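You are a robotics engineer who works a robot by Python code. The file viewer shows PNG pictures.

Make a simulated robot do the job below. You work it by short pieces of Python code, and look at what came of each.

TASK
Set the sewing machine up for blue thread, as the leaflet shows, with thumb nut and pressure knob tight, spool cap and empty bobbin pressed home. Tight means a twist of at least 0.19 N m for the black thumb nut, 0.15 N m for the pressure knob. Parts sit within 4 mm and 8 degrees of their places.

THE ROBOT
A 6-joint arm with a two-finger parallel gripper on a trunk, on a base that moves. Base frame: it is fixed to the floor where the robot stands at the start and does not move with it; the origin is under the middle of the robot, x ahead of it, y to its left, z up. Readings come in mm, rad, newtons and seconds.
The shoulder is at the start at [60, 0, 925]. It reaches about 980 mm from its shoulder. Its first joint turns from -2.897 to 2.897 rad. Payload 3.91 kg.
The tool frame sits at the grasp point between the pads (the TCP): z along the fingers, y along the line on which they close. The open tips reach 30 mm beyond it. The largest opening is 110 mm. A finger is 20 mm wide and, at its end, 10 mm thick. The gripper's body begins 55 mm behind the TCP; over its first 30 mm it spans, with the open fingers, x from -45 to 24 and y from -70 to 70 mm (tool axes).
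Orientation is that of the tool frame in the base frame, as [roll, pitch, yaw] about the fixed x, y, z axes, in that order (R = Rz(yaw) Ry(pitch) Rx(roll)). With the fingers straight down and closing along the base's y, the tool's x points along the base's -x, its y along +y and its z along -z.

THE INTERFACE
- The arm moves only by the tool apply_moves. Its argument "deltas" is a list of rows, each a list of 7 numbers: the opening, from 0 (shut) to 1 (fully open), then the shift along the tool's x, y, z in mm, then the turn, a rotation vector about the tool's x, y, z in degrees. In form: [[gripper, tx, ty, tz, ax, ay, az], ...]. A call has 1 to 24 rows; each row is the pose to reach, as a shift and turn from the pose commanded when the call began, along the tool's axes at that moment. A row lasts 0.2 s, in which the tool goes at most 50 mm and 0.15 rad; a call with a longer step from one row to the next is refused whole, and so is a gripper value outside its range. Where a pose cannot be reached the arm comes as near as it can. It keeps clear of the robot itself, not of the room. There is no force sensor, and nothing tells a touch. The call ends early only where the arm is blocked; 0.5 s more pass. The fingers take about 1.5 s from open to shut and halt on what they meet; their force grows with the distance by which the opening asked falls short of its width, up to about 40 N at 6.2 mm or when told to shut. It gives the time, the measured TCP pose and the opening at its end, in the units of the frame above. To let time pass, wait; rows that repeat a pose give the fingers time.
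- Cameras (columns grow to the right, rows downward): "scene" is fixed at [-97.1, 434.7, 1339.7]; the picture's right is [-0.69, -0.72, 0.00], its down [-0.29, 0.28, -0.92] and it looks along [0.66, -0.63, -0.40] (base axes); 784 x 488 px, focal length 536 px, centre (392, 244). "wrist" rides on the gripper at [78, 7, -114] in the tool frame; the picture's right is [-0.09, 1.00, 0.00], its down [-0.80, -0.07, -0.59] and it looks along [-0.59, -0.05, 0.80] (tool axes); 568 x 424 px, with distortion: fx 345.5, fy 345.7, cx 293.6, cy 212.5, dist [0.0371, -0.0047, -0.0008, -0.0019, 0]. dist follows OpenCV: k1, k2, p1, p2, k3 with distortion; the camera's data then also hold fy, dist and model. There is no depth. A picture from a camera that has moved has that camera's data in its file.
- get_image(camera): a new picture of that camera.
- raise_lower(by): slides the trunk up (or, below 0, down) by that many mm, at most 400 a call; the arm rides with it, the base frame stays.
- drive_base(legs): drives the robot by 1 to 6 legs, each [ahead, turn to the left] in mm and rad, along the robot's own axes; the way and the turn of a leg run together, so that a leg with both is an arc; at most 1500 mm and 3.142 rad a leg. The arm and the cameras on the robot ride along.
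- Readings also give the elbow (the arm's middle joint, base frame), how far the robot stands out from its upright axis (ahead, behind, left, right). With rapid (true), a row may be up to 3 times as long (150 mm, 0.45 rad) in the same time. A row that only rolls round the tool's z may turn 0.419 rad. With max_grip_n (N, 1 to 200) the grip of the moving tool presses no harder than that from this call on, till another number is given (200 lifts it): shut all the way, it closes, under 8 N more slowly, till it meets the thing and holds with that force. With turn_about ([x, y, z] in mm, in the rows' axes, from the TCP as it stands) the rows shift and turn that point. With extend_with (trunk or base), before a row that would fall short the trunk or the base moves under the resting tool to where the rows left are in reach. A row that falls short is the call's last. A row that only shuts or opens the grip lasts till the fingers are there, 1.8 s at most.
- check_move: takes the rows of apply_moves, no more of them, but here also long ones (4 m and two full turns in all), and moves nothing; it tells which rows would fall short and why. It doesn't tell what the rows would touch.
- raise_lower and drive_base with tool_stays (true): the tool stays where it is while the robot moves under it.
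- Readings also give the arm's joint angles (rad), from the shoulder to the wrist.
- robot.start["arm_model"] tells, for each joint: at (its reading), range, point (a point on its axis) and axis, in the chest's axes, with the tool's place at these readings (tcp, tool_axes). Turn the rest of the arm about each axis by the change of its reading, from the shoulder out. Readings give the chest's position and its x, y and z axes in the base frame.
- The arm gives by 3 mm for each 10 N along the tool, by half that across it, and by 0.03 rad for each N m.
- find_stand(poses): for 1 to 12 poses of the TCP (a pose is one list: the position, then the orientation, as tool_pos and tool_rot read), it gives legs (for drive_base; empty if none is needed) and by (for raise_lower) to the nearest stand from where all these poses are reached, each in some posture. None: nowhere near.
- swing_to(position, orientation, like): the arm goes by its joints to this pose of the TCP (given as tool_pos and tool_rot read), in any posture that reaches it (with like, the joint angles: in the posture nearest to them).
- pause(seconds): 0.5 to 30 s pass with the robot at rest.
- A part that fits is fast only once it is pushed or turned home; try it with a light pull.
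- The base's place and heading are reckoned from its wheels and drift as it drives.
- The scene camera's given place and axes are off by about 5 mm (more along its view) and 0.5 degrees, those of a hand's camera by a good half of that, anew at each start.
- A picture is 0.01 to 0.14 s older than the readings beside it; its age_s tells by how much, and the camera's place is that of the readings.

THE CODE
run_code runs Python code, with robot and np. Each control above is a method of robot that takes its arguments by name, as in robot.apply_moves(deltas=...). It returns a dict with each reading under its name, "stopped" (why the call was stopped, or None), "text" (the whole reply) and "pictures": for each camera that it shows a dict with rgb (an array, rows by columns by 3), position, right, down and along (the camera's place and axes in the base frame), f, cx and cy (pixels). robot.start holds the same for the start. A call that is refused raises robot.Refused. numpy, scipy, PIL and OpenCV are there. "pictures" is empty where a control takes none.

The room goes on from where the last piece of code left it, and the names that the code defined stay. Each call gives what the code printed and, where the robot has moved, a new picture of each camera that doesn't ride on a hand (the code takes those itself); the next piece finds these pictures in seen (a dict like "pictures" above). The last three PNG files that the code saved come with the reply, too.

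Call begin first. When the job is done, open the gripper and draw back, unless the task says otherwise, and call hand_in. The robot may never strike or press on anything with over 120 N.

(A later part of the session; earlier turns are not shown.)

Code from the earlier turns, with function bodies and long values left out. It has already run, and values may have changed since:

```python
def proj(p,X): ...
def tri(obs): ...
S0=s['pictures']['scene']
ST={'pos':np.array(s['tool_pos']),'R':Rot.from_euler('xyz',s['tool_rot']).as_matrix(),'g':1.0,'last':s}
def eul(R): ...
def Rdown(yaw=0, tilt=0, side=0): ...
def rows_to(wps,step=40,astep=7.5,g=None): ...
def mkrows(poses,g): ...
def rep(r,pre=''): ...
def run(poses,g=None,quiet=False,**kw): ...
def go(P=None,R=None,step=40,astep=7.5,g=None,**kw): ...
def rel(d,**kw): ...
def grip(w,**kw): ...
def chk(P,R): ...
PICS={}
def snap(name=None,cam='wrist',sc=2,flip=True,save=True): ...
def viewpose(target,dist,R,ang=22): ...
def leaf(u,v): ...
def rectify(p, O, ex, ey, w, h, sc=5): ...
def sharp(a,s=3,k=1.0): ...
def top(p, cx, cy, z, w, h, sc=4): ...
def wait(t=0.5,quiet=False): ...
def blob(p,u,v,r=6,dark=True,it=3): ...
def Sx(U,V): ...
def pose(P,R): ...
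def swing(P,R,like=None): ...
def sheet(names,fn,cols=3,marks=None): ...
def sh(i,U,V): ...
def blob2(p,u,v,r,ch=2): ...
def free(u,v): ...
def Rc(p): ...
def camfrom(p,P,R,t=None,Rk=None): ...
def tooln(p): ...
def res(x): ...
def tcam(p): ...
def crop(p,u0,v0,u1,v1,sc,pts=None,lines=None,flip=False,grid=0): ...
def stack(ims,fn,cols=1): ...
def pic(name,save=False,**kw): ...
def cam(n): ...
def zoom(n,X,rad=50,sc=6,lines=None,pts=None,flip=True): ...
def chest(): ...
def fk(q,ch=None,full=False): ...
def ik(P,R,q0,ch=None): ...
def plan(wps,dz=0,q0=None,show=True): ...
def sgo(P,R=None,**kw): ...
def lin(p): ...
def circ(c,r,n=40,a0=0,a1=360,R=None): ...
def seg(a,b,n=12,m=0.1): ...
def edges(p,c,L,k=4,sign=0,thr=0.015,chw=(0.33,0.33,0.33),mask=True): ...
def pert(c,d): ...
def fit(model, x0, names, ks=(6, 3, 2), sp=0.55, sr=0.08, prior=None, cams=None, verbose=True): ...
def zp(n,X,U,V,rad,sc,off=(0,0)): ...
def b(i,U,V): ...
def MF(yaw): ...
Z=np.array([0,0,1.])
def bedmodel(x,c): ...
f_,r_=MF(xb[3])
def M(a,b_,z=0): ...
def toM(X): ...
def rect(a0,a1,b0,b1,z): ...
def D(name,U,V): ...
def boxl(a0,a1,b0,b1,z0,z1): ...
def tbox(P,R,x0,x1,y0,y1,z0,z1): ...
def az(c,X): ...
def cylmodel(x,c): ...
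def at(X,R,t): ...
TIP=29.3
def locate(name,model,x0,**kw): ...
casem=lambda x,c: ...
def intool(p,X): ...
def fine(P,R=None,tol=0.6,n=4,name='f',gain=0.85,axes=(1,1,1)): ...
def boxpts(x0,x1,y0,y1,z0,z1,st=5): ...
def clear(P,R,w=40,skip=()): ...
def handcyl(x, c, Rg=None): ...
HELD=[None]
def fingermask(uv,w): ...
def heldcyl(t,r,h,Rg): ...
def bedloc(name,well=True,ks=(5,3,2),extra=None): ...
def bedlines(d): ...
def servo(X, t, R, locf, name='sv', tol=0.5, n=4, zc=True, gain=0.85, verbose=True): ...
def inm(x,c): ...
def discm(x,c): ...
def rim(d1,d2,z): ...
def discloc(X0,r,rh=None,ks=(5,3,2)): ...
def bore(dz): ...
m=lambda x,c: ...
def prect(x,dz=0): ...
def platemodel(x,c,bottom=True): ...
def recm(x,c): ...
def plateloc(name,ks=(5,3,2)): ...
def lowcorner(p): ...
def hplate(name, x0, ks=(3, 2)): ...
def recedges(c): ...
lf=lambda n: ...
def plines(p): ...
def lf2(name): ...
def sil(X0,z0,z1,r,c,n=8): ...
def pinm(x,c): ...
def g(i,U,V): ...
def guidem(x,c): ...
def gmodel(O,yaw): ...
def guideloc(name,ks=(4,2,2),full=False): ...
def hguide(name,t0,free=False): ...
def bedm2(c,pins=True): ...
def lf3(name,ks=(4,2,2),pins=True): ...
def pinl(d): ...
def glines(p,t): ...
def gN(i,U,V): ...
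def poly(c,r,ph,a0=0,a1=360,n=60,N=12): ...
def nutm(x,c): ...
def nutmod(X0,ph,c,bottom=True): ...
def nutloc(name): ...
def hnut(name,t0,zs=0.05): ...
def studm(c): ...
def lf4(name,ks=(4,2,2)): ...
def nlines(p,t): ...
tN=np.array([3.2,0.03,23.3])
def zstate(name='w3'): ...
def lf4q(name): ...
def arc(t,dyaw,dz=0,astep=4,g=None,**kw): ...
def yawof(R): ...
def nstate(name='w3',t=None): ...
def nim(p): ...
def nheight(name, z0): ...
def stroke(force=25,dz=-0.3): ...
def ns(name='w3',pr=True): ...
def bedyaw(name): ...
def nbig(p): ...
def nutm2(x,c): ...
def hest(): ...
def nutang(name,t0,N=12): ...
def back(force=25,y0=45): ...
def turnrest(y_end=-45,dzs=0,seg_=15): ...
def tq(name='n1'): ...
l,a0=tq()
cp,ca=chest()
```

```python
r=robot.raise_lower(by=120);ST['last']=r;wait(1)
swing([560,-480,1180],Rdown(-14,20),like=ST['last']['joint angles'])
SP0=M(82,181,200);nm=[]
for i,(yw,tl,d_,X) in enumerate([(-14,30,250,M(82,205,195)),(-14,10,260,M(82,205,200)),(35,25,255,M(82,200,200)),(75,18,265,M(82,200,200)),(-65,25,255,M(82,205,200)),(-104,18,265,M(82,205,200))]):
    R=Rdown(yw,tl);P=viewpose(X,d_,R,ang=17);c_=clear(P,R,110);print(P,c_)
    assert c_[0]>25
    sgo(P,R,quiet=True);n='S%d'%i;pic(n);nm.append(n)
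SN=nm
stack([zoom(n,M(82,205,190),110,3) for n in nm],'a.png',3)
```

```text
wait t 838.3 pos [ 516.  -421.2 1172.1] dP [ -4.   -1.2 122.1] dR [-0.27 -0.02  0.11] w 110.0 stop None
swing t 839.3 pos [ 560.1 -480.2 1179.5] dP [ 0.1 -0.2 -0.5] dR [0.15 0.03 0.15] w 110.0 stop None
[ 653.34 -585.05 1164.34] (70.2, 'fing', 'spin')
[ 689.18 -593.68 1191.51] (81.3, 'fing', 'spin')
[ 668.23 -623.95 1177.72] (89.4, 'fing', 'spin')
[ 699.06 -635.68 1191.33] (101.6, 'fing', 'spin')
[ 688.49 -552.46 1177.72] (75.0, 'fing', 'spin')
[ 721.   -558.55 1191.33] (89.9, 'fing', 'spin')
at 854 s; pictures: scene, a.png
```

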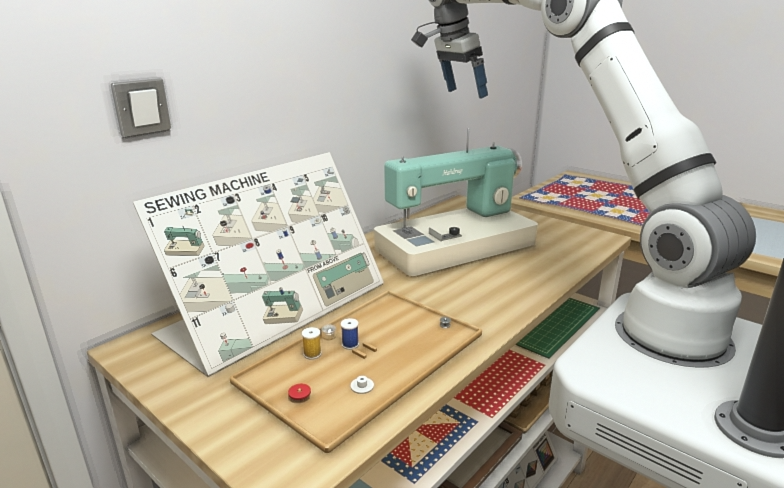

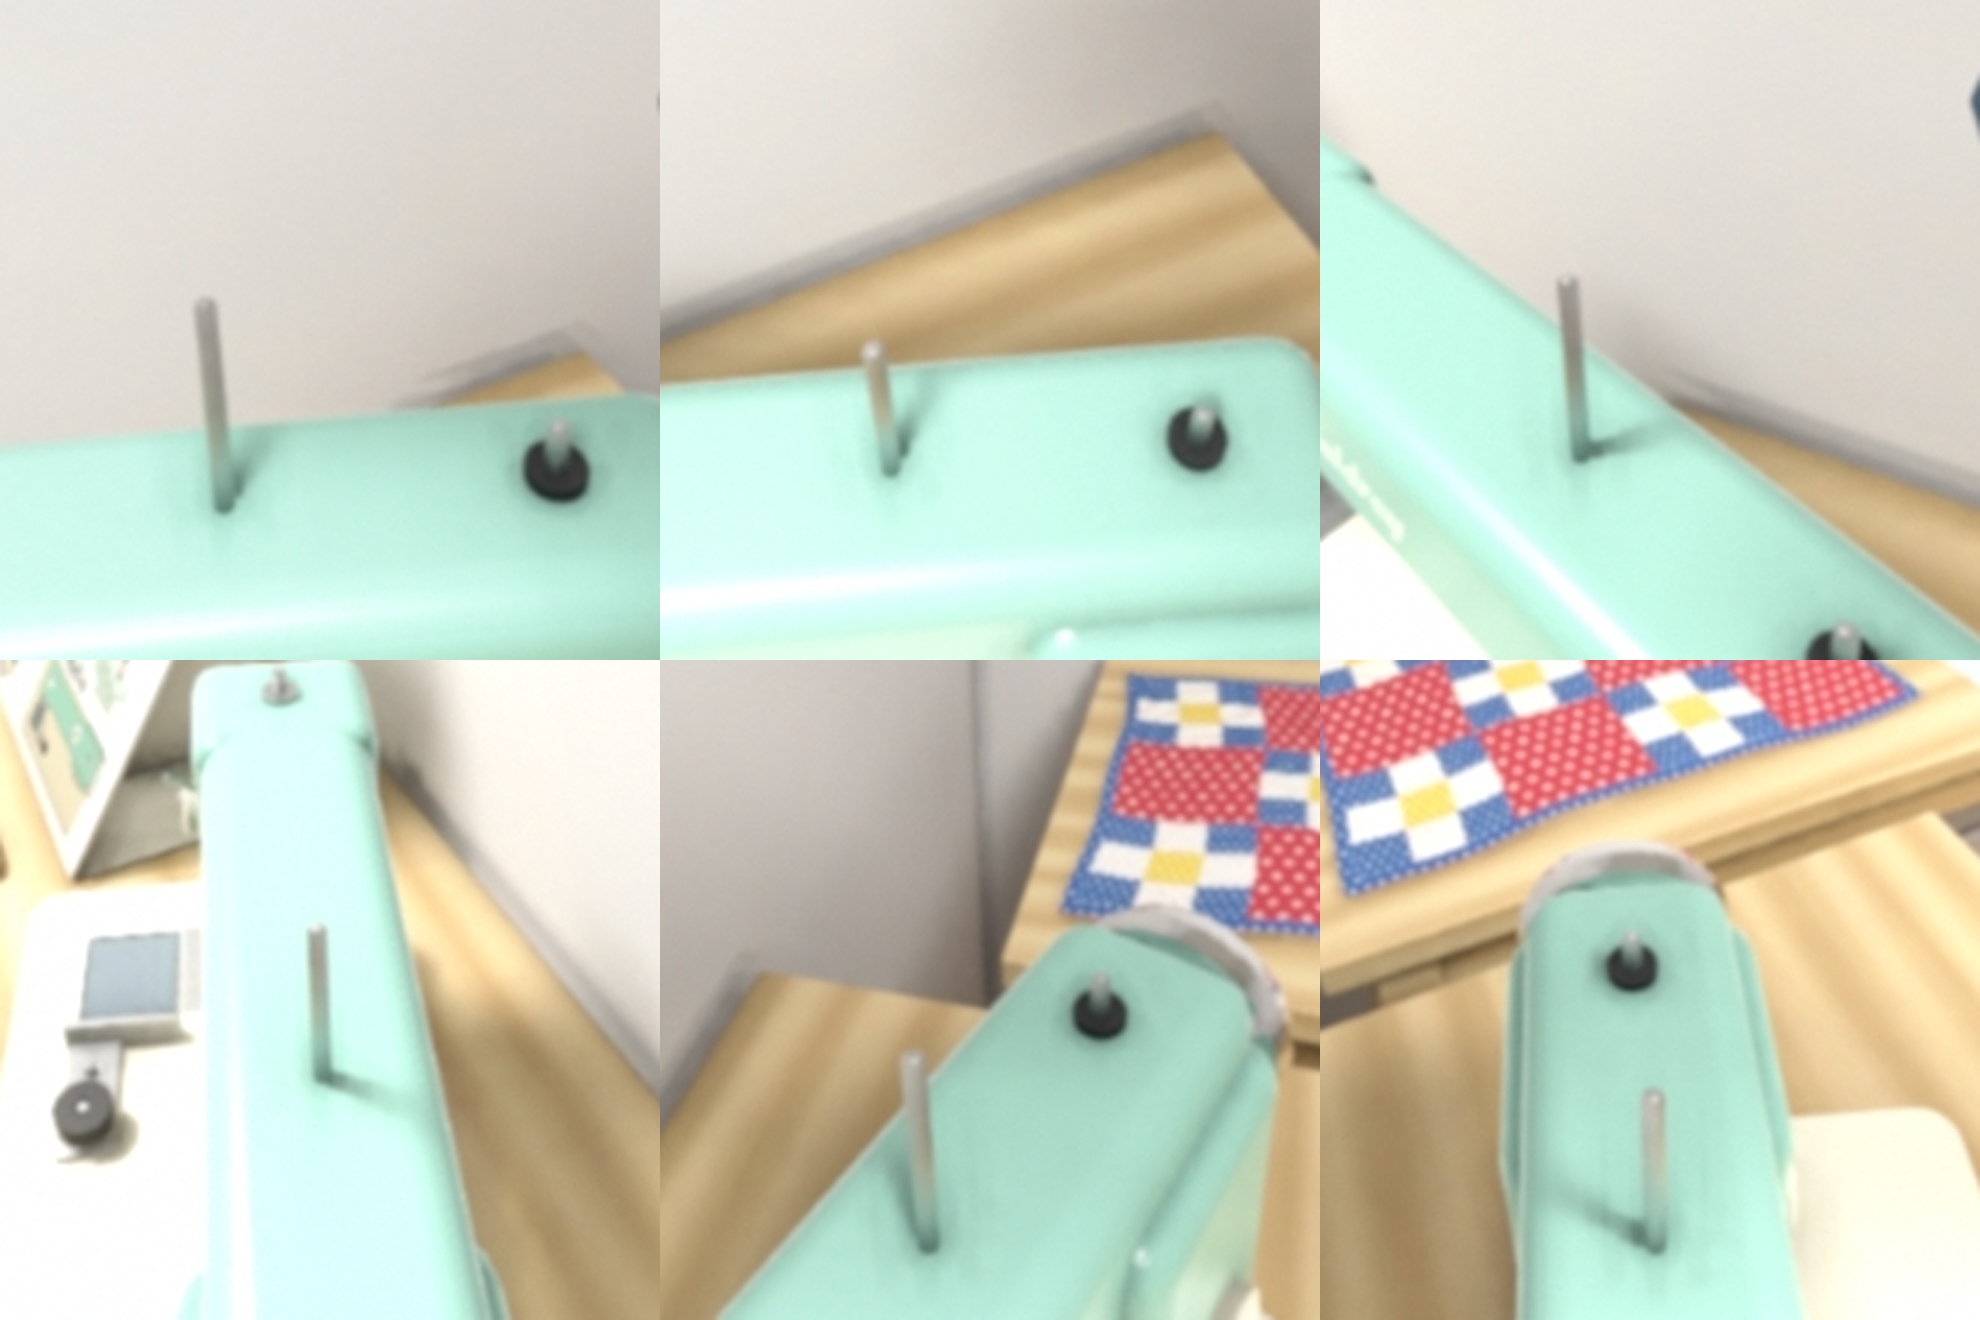

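```python
XS=M(82,205,190)
def gS(i,U,V): return zp('S%d'%i,XS,U,V,110,3,(660*(i%3),660*(i//3)))
T_,e_=tri([gS(0,205,305),gS(1,874,352),gS(2,1567,283),gS(3,316,933),gS(4,913,1060),gS(5,1653,1098)]);print(T_,toM(T_),e_)
B_,e_=tri([gS(0,224,506),gS(1,890,468),gS(2,1581,455),gS(3,323,1075),gS(4,929,1244),gS(5,1657,1245)]);print(B_,toM(B_),e_)
W_,e_=tri([gS(0,559,428),gS(1,1203,412),gS(2,1845,632),gS(4,1100,980),gS(5,1633,938)]);print(W_,toM(W_),e_)
def spinm(x,c):
    # x: pin x,y,r,ztop ; winder x,y, seat r, seat top z, seat bottom z, spindle r, spindle top
    out=[(L,{'k':3,'chw':(0,1,0)}) for L in sil(x[0:2],B_[2]+8,B_[2]+55,x[2],c,20)]
    a=az(c,W_)
    out.append((circ([x[4],x[5],x[8]],x[6],20,a-65,a+65),{'chw':(0,1,0)}))
    out.append((circ([x[4],x[5],x[7]],x[6],10,a+95,a+145),{'chw':(0,1,0)}));out.append((circ([x[4],x[5],x[7]],x[6],10,a-145,a-95),{'chw':(0,1,0)}))
    return out
xs,cs,dv=fit(spinm,[*((T_+B_)/2)[:2],2.5,T_[2],W_[0],W_[1],8.5,B_[2]+3,B_[2],2.6,W_[2]],SN,ks=(4,2,2),prior=[3,3,1,1,3,3,2,2,2,1,1])
print(toM([xs[0],xs[1],0])[:2],toM([xs[4],xs[5],xs[8]]),dv[:,:3])
for n,c in zip(SN,cs):PICS[n]['cam2']=c
def spl(x): return [circ([x[0],x[1],x[8]],x[2]),circ([x[0],x[1],T_[2]],x[2]),circ([x[4],x[5],x[7]],x[6]),circ([x[4],x[5],x[8]],x[6]),circ([x[4],x[5],W_[2]],2.6),circ([x[4],x[5],x[7]],2.6)]
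stack([zoom(cs[i],[xs[0],xs[1],1060],45,6,lines=spl(xs)) for i in(0,2,5)]+[zoom(cs[i],W_-[0,0,6],22,12,lines=spl(xs)) for i in(0,1,4)],'a.png',3)
```

```text
[ 716.15 -575.74 1081.13] [ 82.3  180.26 222.56] [0.4, 0.3, 0.3, 0.7, 1.1, 1.0]
[ 716.29 -575.47 1022.84] [ 82.38 179.97 164.27] [0.7, 0.2, 0.3, 0.9, 1.1, 1.2]
[ 696.61 -652.8  1038.52] [ 82.31 259.77 179.95] [0.8, 1.3, 0.4, 0.3, 1.1]
fit [ 716.3  -575.55    2.56 1081.13  696.9  -653.07    7.88 1026.88 1022.79    2.6  1038.52] sd [0.35 0.33 0.03 1.   0.35 0.4  0.09 0.67 0.65 1.   1.  ] n 399 med 0.07 rms 0.21
[ 82.4  180.04] [ 82.65 259.96 164.22] [[ 0.23 -0.08  0.08]
 [-0.11  0.22  0.09]
 [-0.12 -0.12 -0.04]
 [-0.21  0.01 -0.  ]
 [ 0.09  0.32 -0.17]
 [ 0.1  -0.34 -0.03]]
at 854 s; pictures: a.png
```

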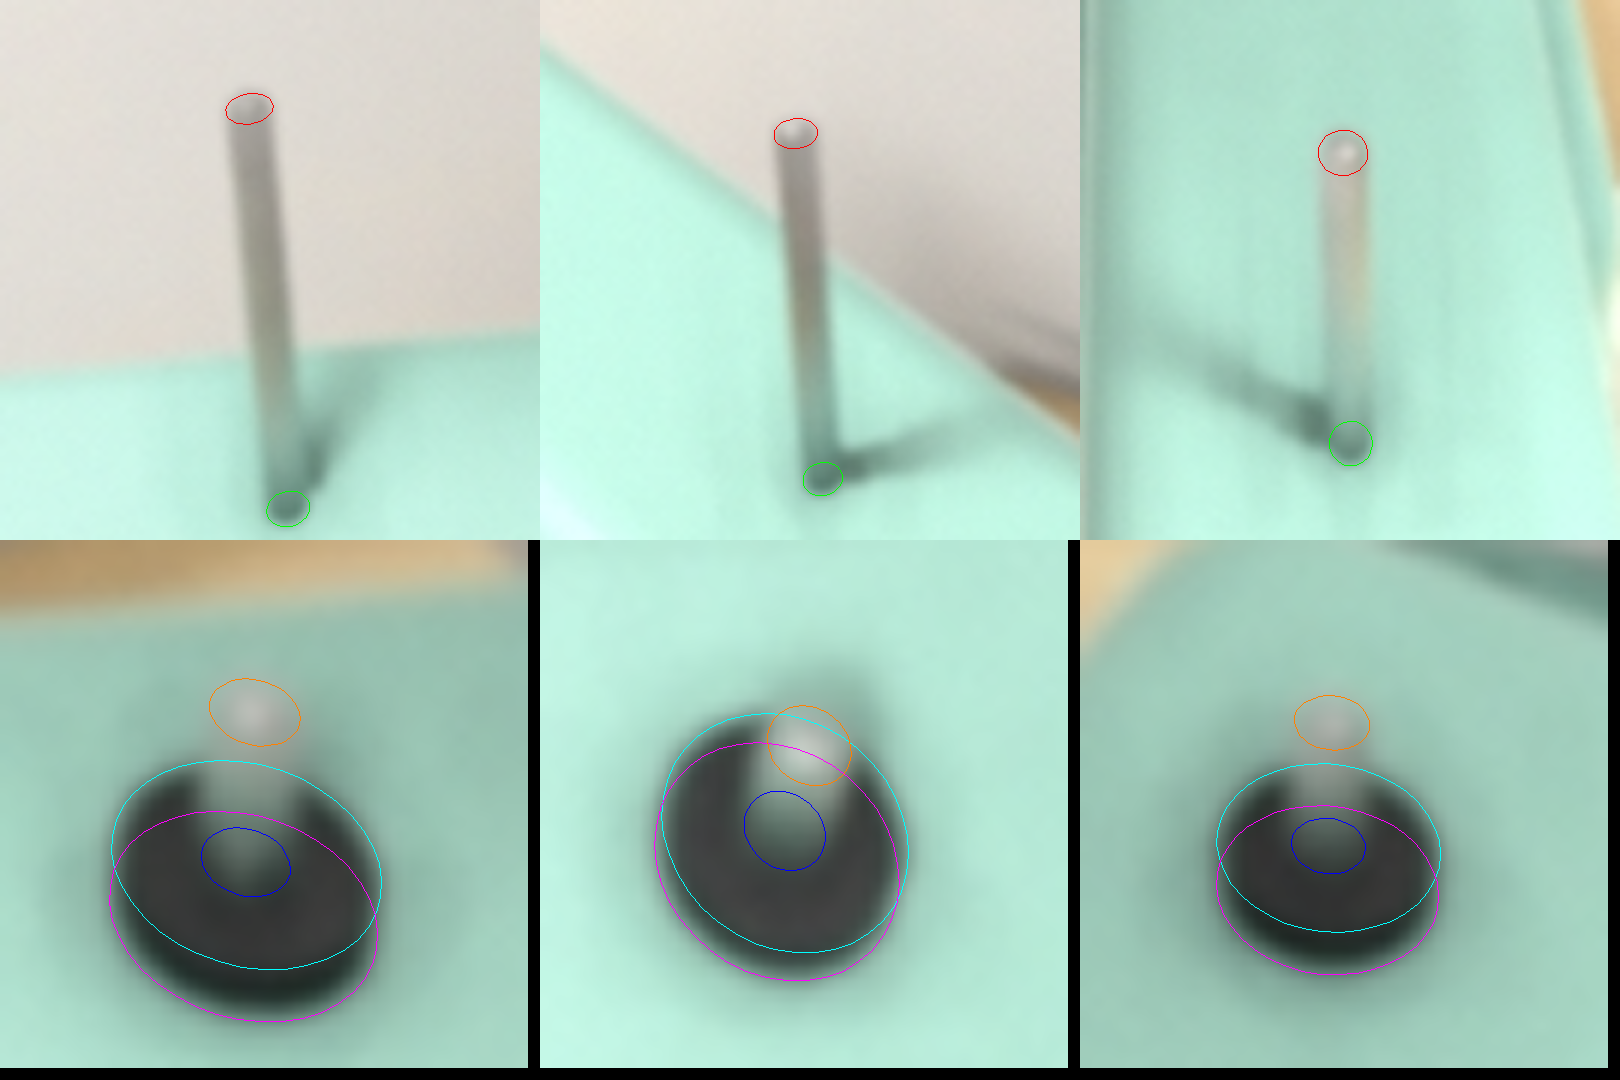

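```python
SPIN=np.array([xs[0],xs[1],xs[8]]);WIND=np.array([xs[4],xs[5],xs[7]])
sgo([560,-450,1180],Rdown(-14,10));sgo([480,-100,1000],Rdown(0,5))
FC=np.array([480,88,816.]);nm=[]
for i,(yw,tl,d_) in enumerate([(0,0,215),(50,28,215),(100,20,215),(-45,18,220),(-90,15,220)]):
    R=Rdown(yw,tl);P=viewpose(FC,d_,R,ang=18)
    if i==0:sgo([P[0],P[1],960],R)
    sgo(P,R,quiet=True);n='FE%d'%i;pic(n);nm.append(n);print(P,ST['last']['joint angles'])
stack([zoom(n,FC,50,6) for n in nm]+[crop(S0,280,372,320,412,15)],'b.png',3)
```

```text
t 857.0 pos [ 560.  -450.7 1179.6] dP [ 0.  -0.7 -0.4] dR [-0.06 -0.37  0.05] w 110.0 stop None
 t 859.6 pos [ 476.9 -100.1  999.4] dP [-3.1 -0.1 -0.6] dR [-0.03  0.19 -0.21] w 110.0 stop None
 t 861.0 pos [488.8  86.4 960.6] dP [-2.76 -1.05  0.6 ] dR [-0.03 -0.06 -0.21] w 110.0 stop None
[491.56  87.45 906.48] [-0.778, 0.675, 0.0, 1.627, -0.002, 0.836, 0.883]
[459.68  62.93 901.31] [-0.796, 0.489, 0.0, 2.103, -0.197, 0.059, 0.22]
[484.03  68.32 904.97] [-0.661, 0.585, 0.0, 1.848, 0.543, 0.578, -1.419]
[465.64 101.79 909.67] [-0.934, 0.705, 0.0, 1.592, -0.379, 0.958, 2.061]
[479.6  102.97 910.58] [-0.86, 0.785, 0.0, 1.422, -0.166, 1.152, 2.616]
at 874 s; pictures: scene, b.png
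```

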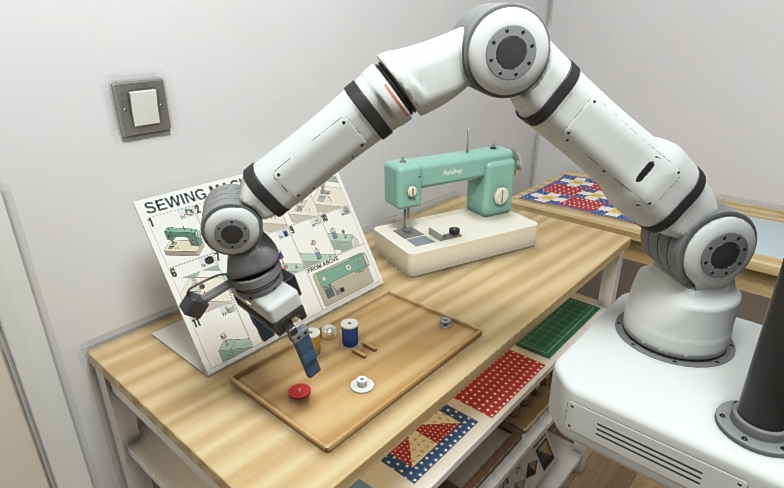

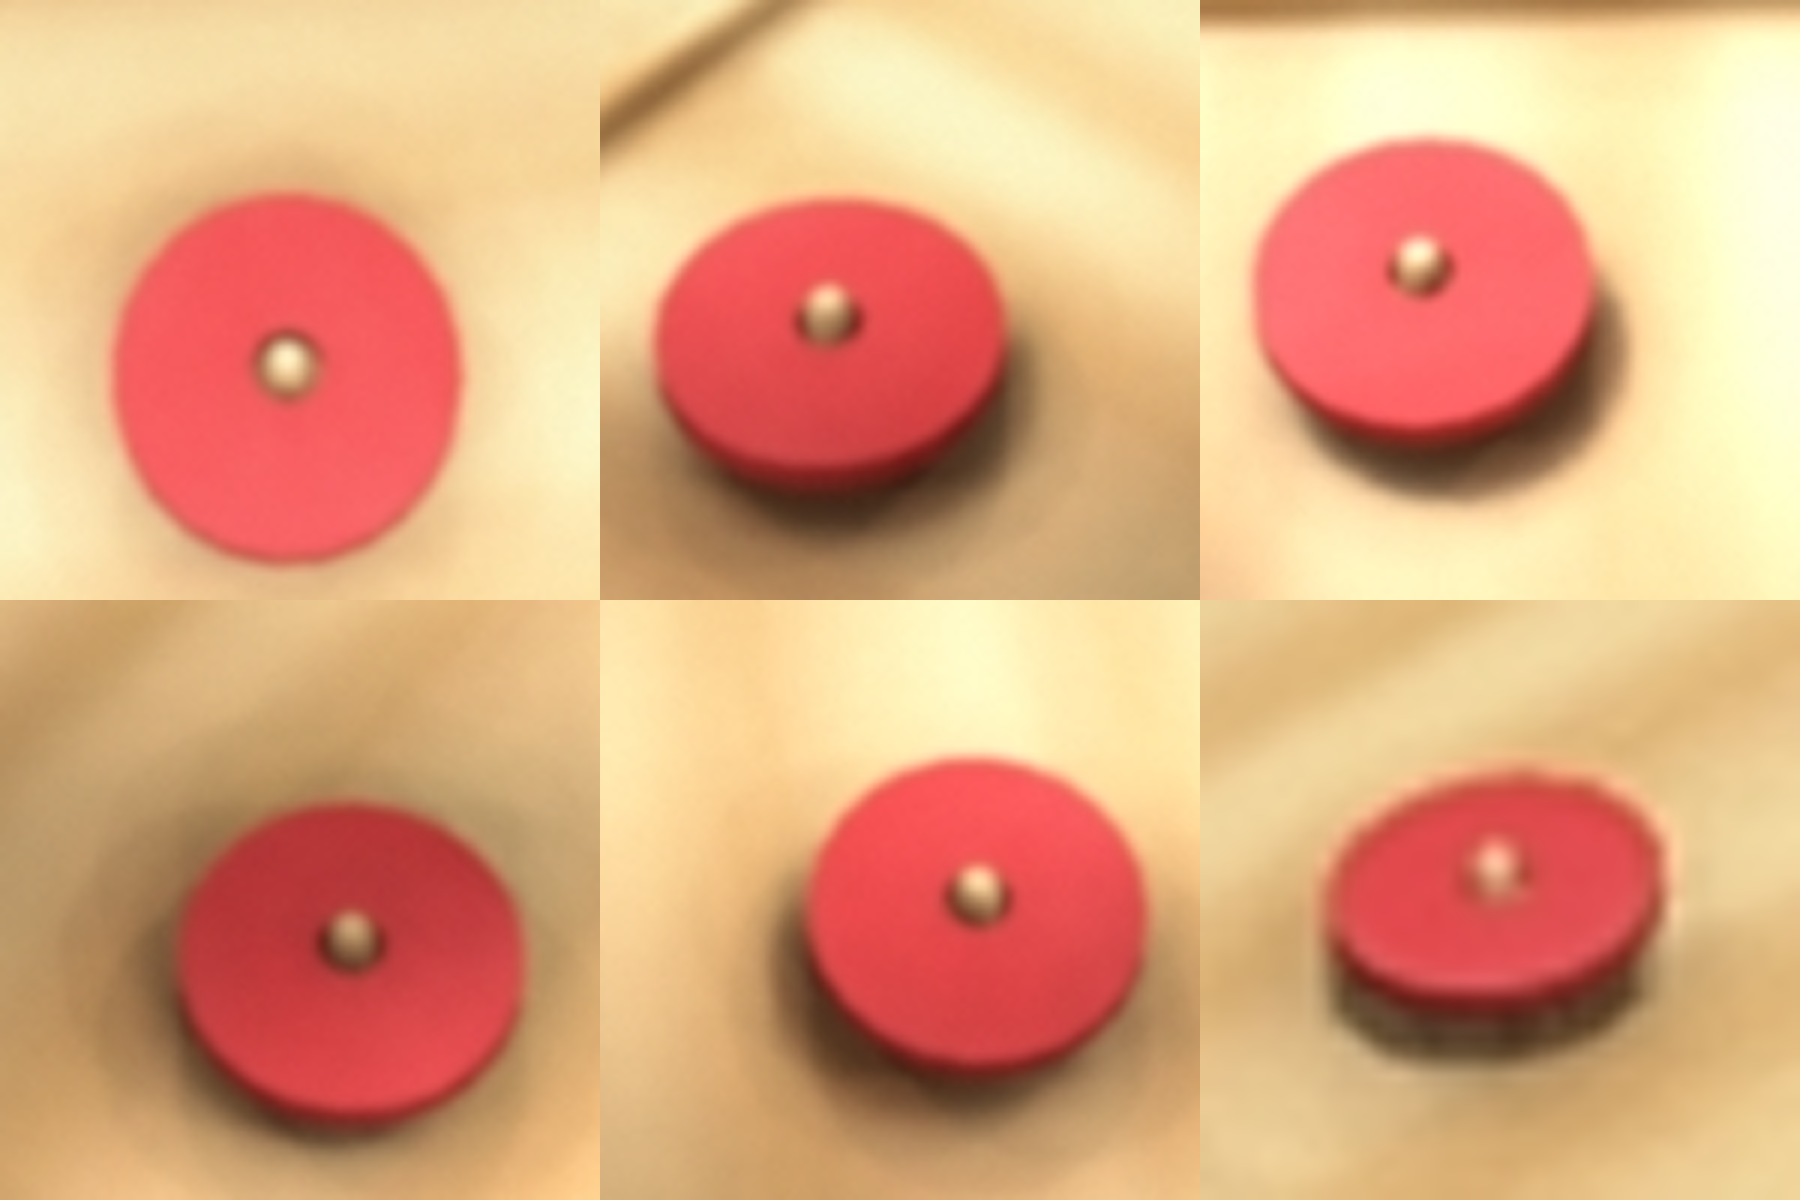

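```python
def gF(i,U,V): return zp('FE%d'%i,FC,U,V,50,6,(600*(i%3),600*(i//3)))
X,e_=tri([gF(0,287,366),gF(1,829,321),gF(2,1420,269),gF(3,351,944),gF(4,979,897)]);print(X,e_)
FX=X.copy()
def feltm(x,c,hole=True):
    X0=x[:3];a=az(c,FX)
    o=[(circ(X0,x[3],40,a+95,a+265),{'chw':(0,1,0)}),(circ(X0,x[3],24,a-55,a+55),{'chw':(1,-1,0),'k':2}),(circ(X0,x[4],16,a-100,a+100),{'chw':(1,-1,0),'k':2})]
    return o
xf,cs,_=fit(feltm,[*X,17,3.4],nm,ks=(4,2,2))
stack([zoom(c,FC,50,6,lines=[circ(xf[:3],xf[3]),circ(xf[:3],xf[4]),circ(xf[:3]-Z*3,xf[3])]) for c in cs],'b.png',3)
```

```text
[472.26  89.5  816.78] [0.9, 0.7, 0.9, 1.6, 0.9]
fit [472.46  89.46 816.84  16.89   3.38] sd [0.4  0.3  0.56 0.05 0.04] n 400 med 0.08 rms 0.18
at 874 s; pictures: b.png
```

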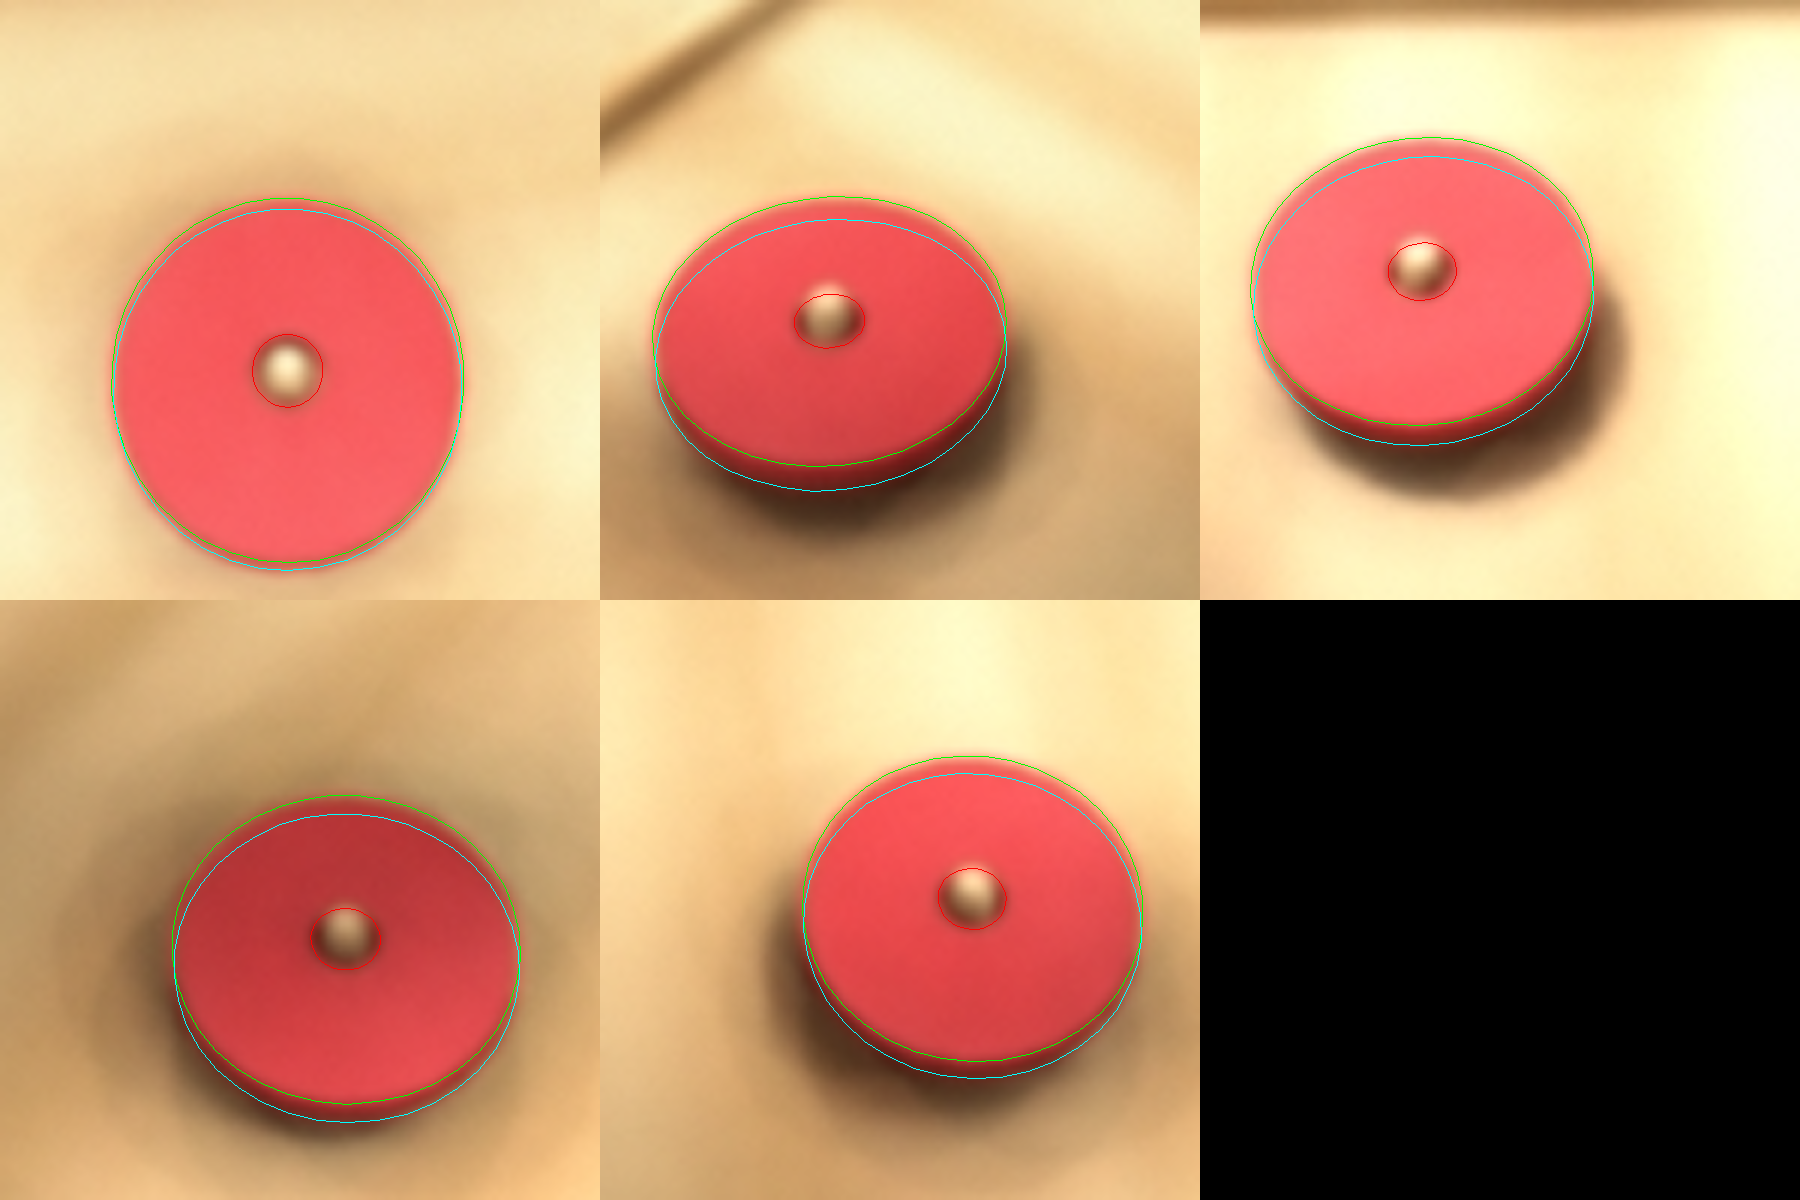

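```python
FELT=xf[:3].copy();R=Rdown(0,0);tF=np.array([0,0,TIP-4.7])
sgo(at(FELT+Z*60,R,tF),R);grip(44);sgo(at(FELT+Z*14,R,tF),step=20)
def feltloc(name):
    x_,_,_=fit(lambda x,c:feltm([*(FELT+x),xf[3],xf[4]],c),[0,0,0],[name],sp=0,ks=(6,3,2),prior=[3,3,0.3],verbose=False);return x_
p,d,e_=servo(FELT+Z*10,tF,R,feltloc,tol=0.5);print(d)
rel([0,0,-10+e_[2]],step=4)
p,d,e_=servo(FELT,tF,R,feltloc,tol=0.5,gain=0.7);print(d)
grip(0,max_grip_n=10);p=pic('p3');d=feltloc('p3');tF=intool(p,FELT+d);print(tF)
rel([0,0,10],step=3);rel([0,0,25]);p=pic('p4')
Rl=Rdown(0,0)
def inhand(name,modelf,t0,zs=0.3,ks=(4,2,2)):
    h=HELD[0];HELD[0]=None
    cw=camfrom(PICS[name],np.zeros(3),Rl);O=Rl@t0
    x_,_,_=fit(lambda x,c:modelf(O+x,c),np.zeros(3),[name],sp=0,cams=[cw],ks=ks,prior=[2,2,zs],verbose=False);HELD[0]=h
    return Rl.T@(O+x_)
def feltmod(X0,c):
    a=az(c,X0*[0,0,1]) if np.abs(X0).max()<100 else az(c,X0)
    return [(circ(X0,xf[3],40,a+95,a+265),{'chw':(1,-1,0)}),(circ(X0,xf[3],24,a-55,a+55),{'chw':(1,-1,0),'k':2}),(circ(X0,xf[4],24),{'chw':(1,-1,0),'k':2})]
print(inhand('p3',feltmod,tF),inhand('p4',feltmod,tF),inhand('p4',feltmod,tF,3))
stack([crop(PICS[n],220,110,360,220,5).rotate(180) for n in('p3','p4')],'a.png',2)
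```

```text
t 877.4 pos [470.9  89.2 901.4] dP [-1.56 -0.26 -0.04] dR [ 0.26 -0.06 -0.09] w 110.0 stop None
 t 878.7 pos [471.5  90.1 901.3] dP [-0.96  0.64 -0.14] dR [ 0.26 -0.06 -0.09] w 44.4 stop None
 t 879.8 pos [472.6  90.2 854.4] dP [ 0.14  0.74 -1.04] dR [ 0.26 -0.06 -0.09] w 44.4 stop None
  err [ 0.65 -0.89 -3.19]
  err [-0.3   1.05 -0.73]
  err [ 0.14  0.24 -0.23]
[-0.32  0.07 -0.12]
 t 883.4 pos [472.5  90.1 840.4] dP [-0.26  0.51 -1.48] dR [ 0.26 -0.06 -0.09] w 44.4 stop None
  err [-1.59 -0.11  0.6 ]
  err [-0.2  -0.17  0.05]
[0.48 0.01 0.81]
 t 886.3 pos [473.2  88.6 842. ] dP [ 1.55 -0.91 -0.29] dR [ 0.26 -0.06 -0.09] w 33.2 stop None
[-0.05 -0.03 24.8 ]
 t 887.9 pos [471.5  88.1 852.8] dP [-0.15 -1.41  0.51] dR [ 0.26 -0.06 -0.09] w 33.2 stop None
 t 888.6 pos [469.7  89.4 877.1] dP [-1.95 -0.11 -0.19] dR [ 0.26 -0.06 -0.09] w 33.2 stop None
[-0.19 -0.13 25.25] [ 0.78  0.03 23.45] [ 1.07  0.05 22.96]
at 889 s; pictures: scene, a.png
```

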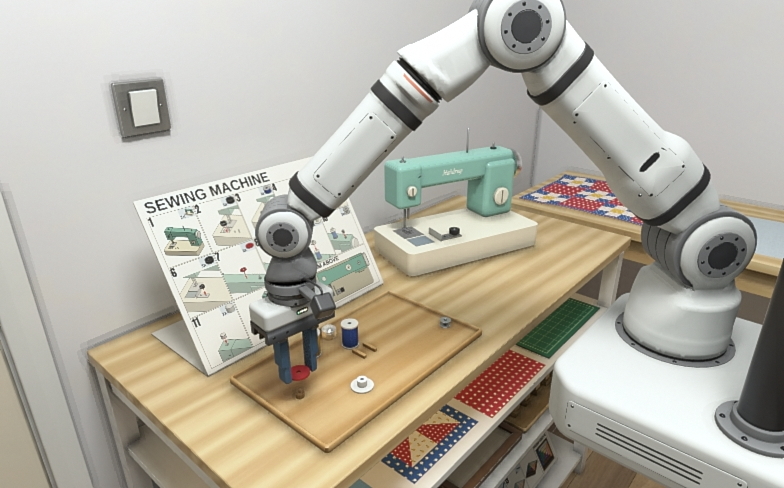

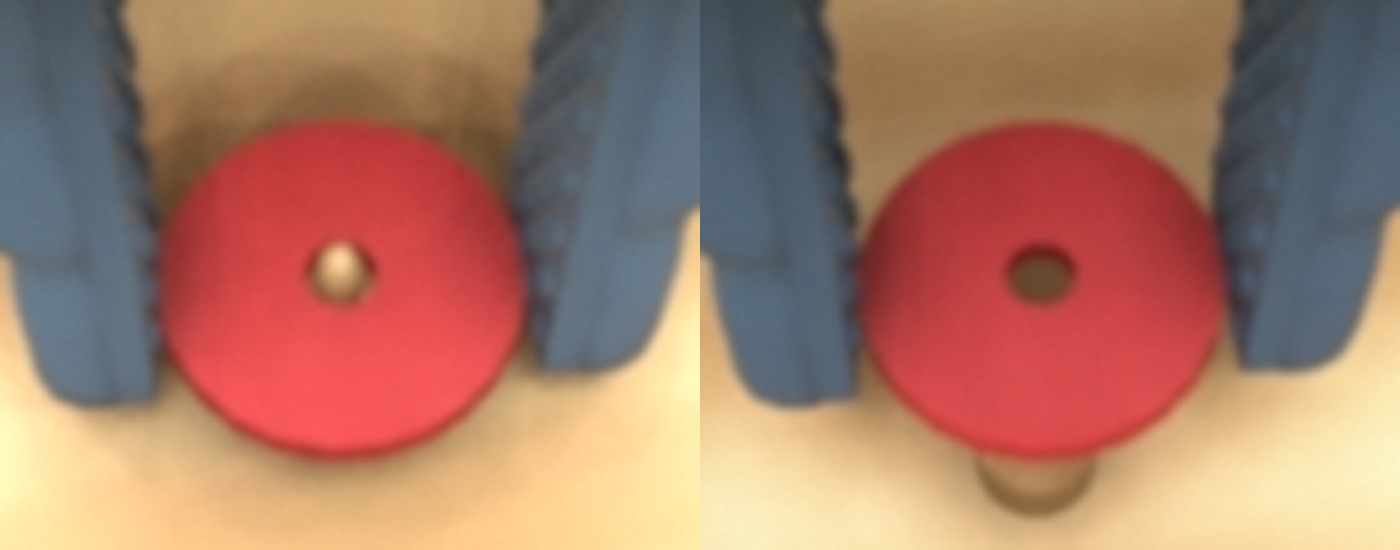

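```python
tF=np.array([0.05,-0.05,24.7]);RT=Rdown(-14.23,0)
PINTOP=1082.3
sgo([470,60,980]);sgo([520,-300,1140],RT);sgo(at(np.r_[SPIN[:2],PINTOP+35],RT,tF)-f_*30);sgo(at(np.r_[SPIN[:2],PINTOP+20],RT,tF),step=15)
HELD[0]=heldcyl(tF,17.2,3,RT)
def topm(c,z0=3,z1=55,base=True):
    o=[(L,{'k':3,'chw':(0,1,0),'thr':0.008}) for L in sil(SPIN,SPIN[2]+z0,SPIN[2]+z1,xs[2],c,26)]
    a=az(c,SPIN)
    if base:o.append((circ(SPIN,xs[2],7,a-40,a+40),{'k':2,'chw':(0,1,0)}))
    return o+spinm(xs,c)[2:]
def toploc(name,ks=(5,3,2),**kw):
    x_,_,_=fit(lambda x,c:[(L+x,o) for L,o in topm(c,**kw)],[0,0,0],[name],sp=0,ks=ks,prior=[1.5,1.5,0.3]);return x_
p=pic('w1');d=toploc('w1');print(inhand('w1',feltmod,tF,0.1))
crop(p,100,20,420,240,4,lines=[proj(p['cam'],L+d) for L,o in topm(p['cam'])]).rotate(180).save('a.png')
```

```text
t 890.1 pos [471.   61.8 979.7] dP [ 1.   1.8 -0.3] dR [-0.09 -0.06  0.03] w 33.2 stop None
 t 892.6 pos [ 522.  -300.2 1139.5] dP [ 2.  -0.2 -0.5] dR [0.26 0.17 0.16] w 33.2 stop None
 t 894.6 pos [ 687.4 -568.5 1143.4] dP [ 0.12 -0.36  1.4 ] dR [0.05 0.05 0.1 ] w 32.8 stop None
 t 895.5 pos [ 716.8 -575.2 1128. ] dP [0.44 0.31 1.  ] dR [ 0.05  0.05 -0.01] w 32.8 stop None
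fit [0.42 0.74 0.56] sd [0.1  0.09 0.26] n 71 med 0.09 rms 0.27
[-0.21 -0.05 24.69]
at 896 s; pictures: scene, a.png
```

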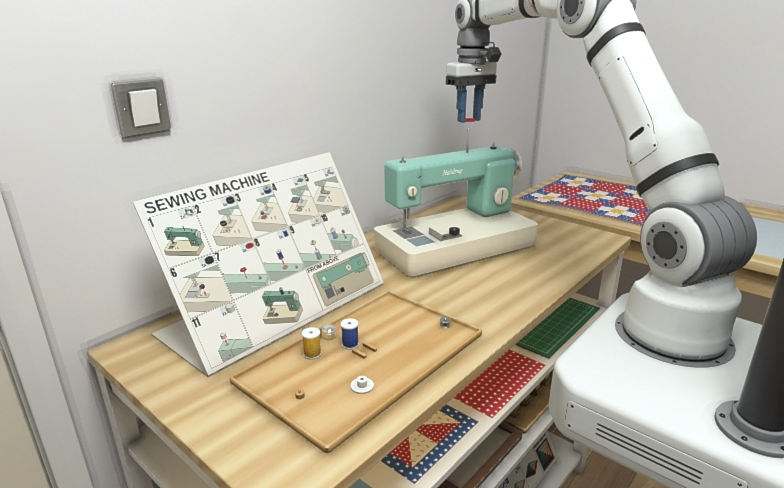

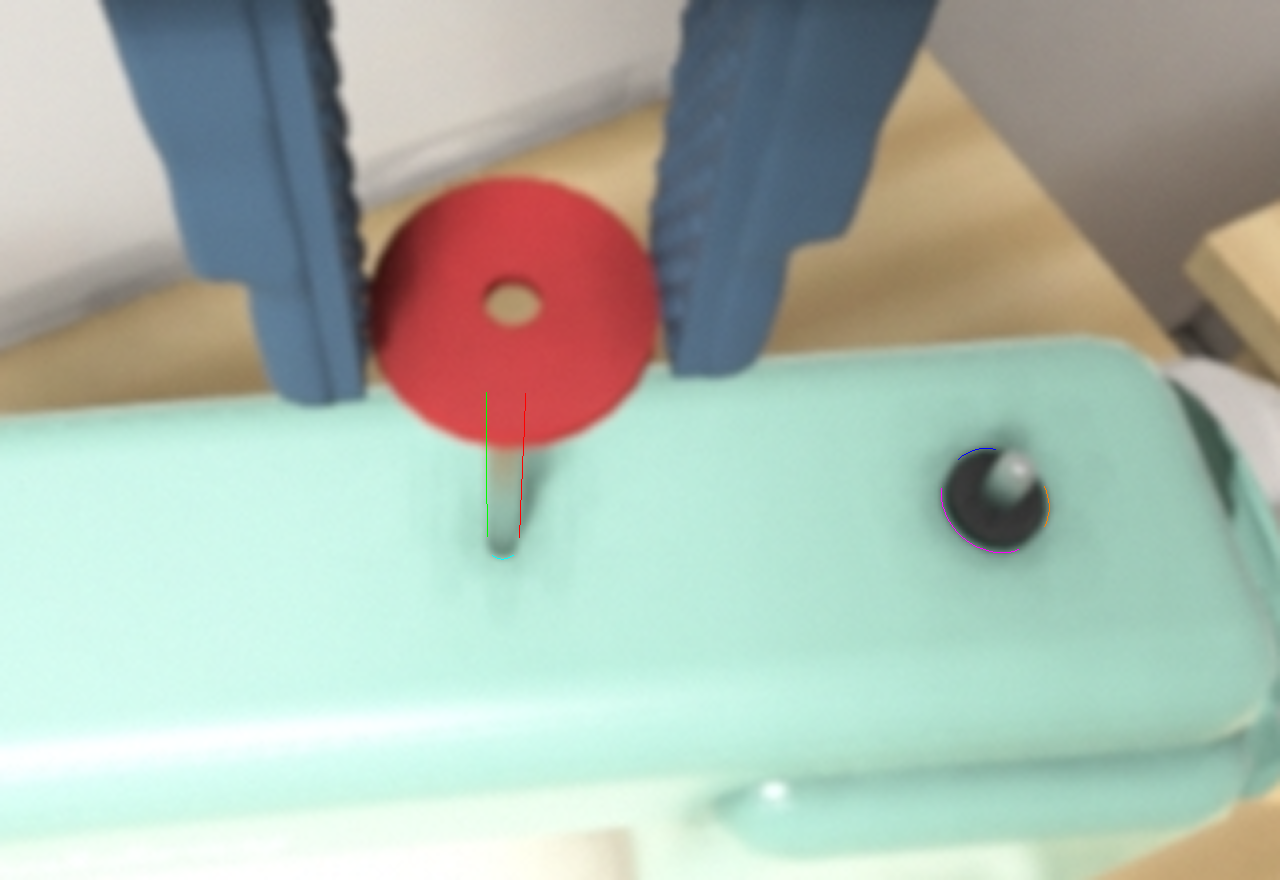

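```python
tF=np.array([-0.2,-0.05,24.7])
def onpin(z): return np.r_[SPIN[:2],z]
rel([0,0,-13],step=6)
p,d,e_=servo(onpin(PINTOP+6),tF,RT,toploc,tol=0.35,n=5,gain=0.7)
ims=[]
def cen(p,sc=5): return crop(p,225,105,355,225,sc).rotate(180)
ims.append(cen(p))
for i in range(3):
    rel([0,0,-3],quiet=True);p=pic('w2');d=toploc('w2');X=p['tool'][0]+p['tool'][1]@tF-d;print(X-onpin(PINTOP),ST['pos']-p['tool'][0],inhand('w2',feltmod,tF,0.1));ims.append(cen(p))
stack(ims,'a.png',2)
```

```text
t 896.8 pos [ 716.3 -576.1 1113.6] dP [-0.06 -0.59 -0.4 ] dR [ 0.05  0.05 -0.01] w 32.8 stop None
fit [ 0.01  0.38 -0.09] sd [0.08 0.09 0.21] n 59 med 0.06 rms 0.12
  err [-0.47  0.65 -1.14]
fit [0.36 0.71 0.01] sd [0.09 0.1  0.21] n 57 med 0.09 rms 0.14
  err [ 0.04 -0.08 -0.07]
fit [0.51 1.46 0.02] sd [0.08 0.11 0.22] n 55 med 0.07 rms 0.31
[0.16 0.06 3.23] [-0.73 -1.12 -0.05] [-0.04 -0.09 24.64]
fit [-0.12  0.42  0.18] sd [0.09 0.13 0.26] n 52 med 0.08 rms 0.13
[-0.24 -0.5   0.02] [0.3  0.47 0.01] [-0.08 -0.04 24.65]
fit [ 0.06  1.01 -0.25] sd [0.1  0.16 0.3 ] n 50 med 0.08 rms 0.16
[-0.34  0.13 -2.96] [ 0.21 -0.75  0.41] [-0.22 -0.13 24.68]
at 902 s; pictures: scene, a.png
```

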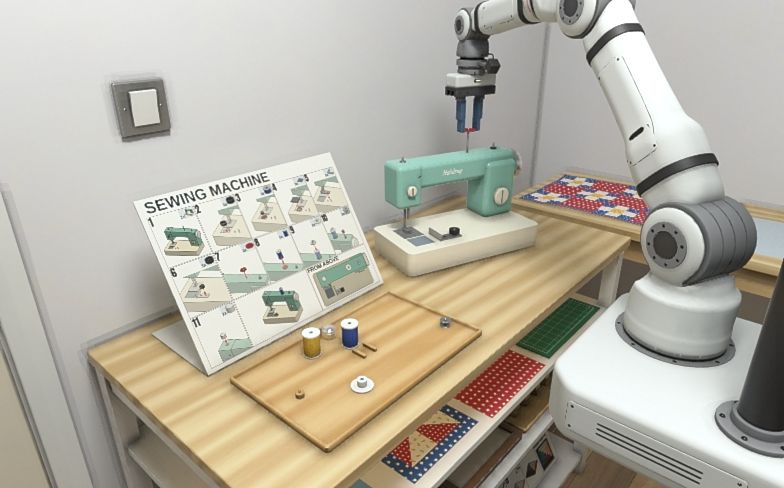

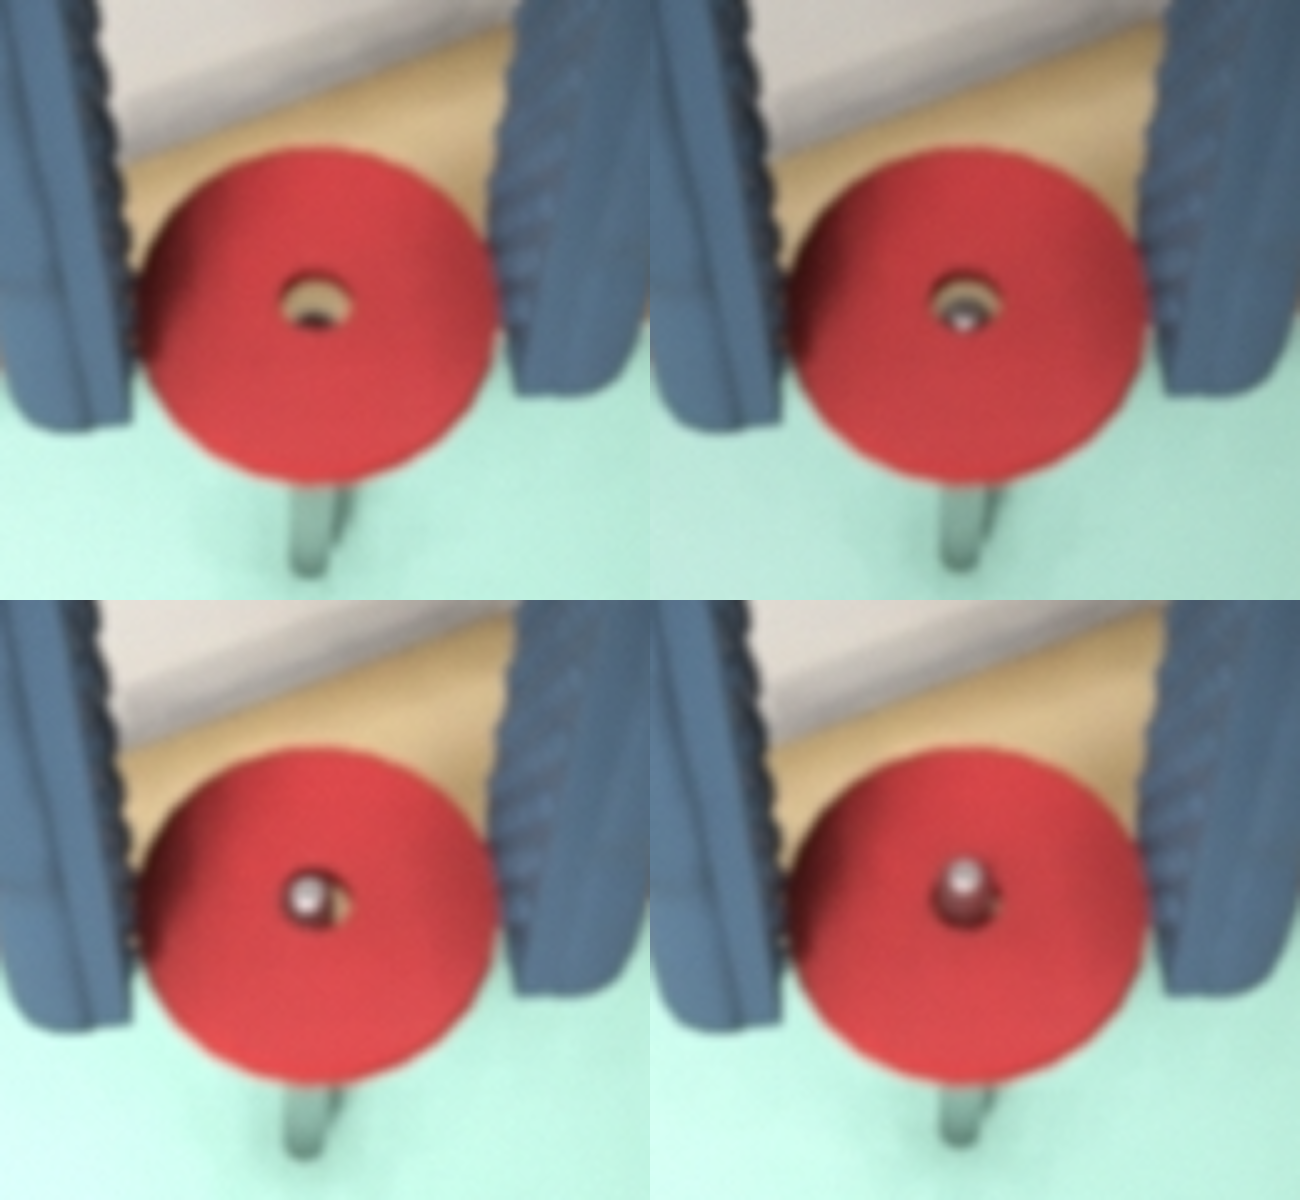

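```python
ims=[]
for z in (1062,1045,1033,1028.5):
    X=p['tool'][0]+p['tool'][1]@tF-d;e_=onpin(z)-X
    rel(e_*[0.4,0.4,1],step=4,quiet=True);p=pic('w2');d=toploc('w2');X=p['tool'][0]+p['tool'][1]@tF-d;print(X-onpin(z),ST['pos']-p['tool'][0],inhand('w2',feltmod,tF,0.1),lowcorner(p)-SPIN[2])
ims.append(cen(p));grip(44);HELD[0]=None;p=pic('w3');ims.append(cen(p))
rel([0,0,75],step=15);p=pic('w4');ims.append(zoom('w4',SPIN,60,5))
stack(ims,'a.png',3)
```

```text
fit [ 0.18  0.53 -0.  ] sd [0.1  0.18 0.28] n 40 med 0.06 rms 0.07
[-0.11 -0.64  0.27] [-0.03  0.46 -0.1 ] [-0.29 -0.17 24.66] 34.8678765434521
fit [ 0.77  0.78 -0.32] sd [0.09 0.11 0.19] n 46 med 0.06 rms 0.11
[ 0.22 -0.2   0.42] [-0.88  0.02 -0.2 ] [-0.07 -0.14 24.63] 17.691485824711094
fit [0.03 0.59 0.42] sd [0.08 0.07 0.14] n 58 med 0.08 rms 0.14
[ 0.42 -0.18 -0.35] [-0.43  0.26 -0.59] [ 0.18 -0.06 24.62] 5.662570977684595
fit [-0.04  0.55 -0.15] sd [0.07 0.06 0.12] n 62 med 0.05 rms 0.09
[ 0.13  0.55 -0.42] [-0.25 -0.34  0.4 ] [ 0.15 -0.08 24.64] 0.5245830617226375
 t 908.9 pos [ 716.7 -573.7 1051.9] dP [ 0.75  1.   -1.12] dR [ 0.02 -0.06 -0.01] w 43.9 stop None
 t 910.8 pos [ 716.1 -575.  1128.1] dP [ 0.15 -0.3   0.08] dR [ 0.02 -0.06 -0.01] w 43.9 stop None
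at 911 s; pictures: scene, a.png
```

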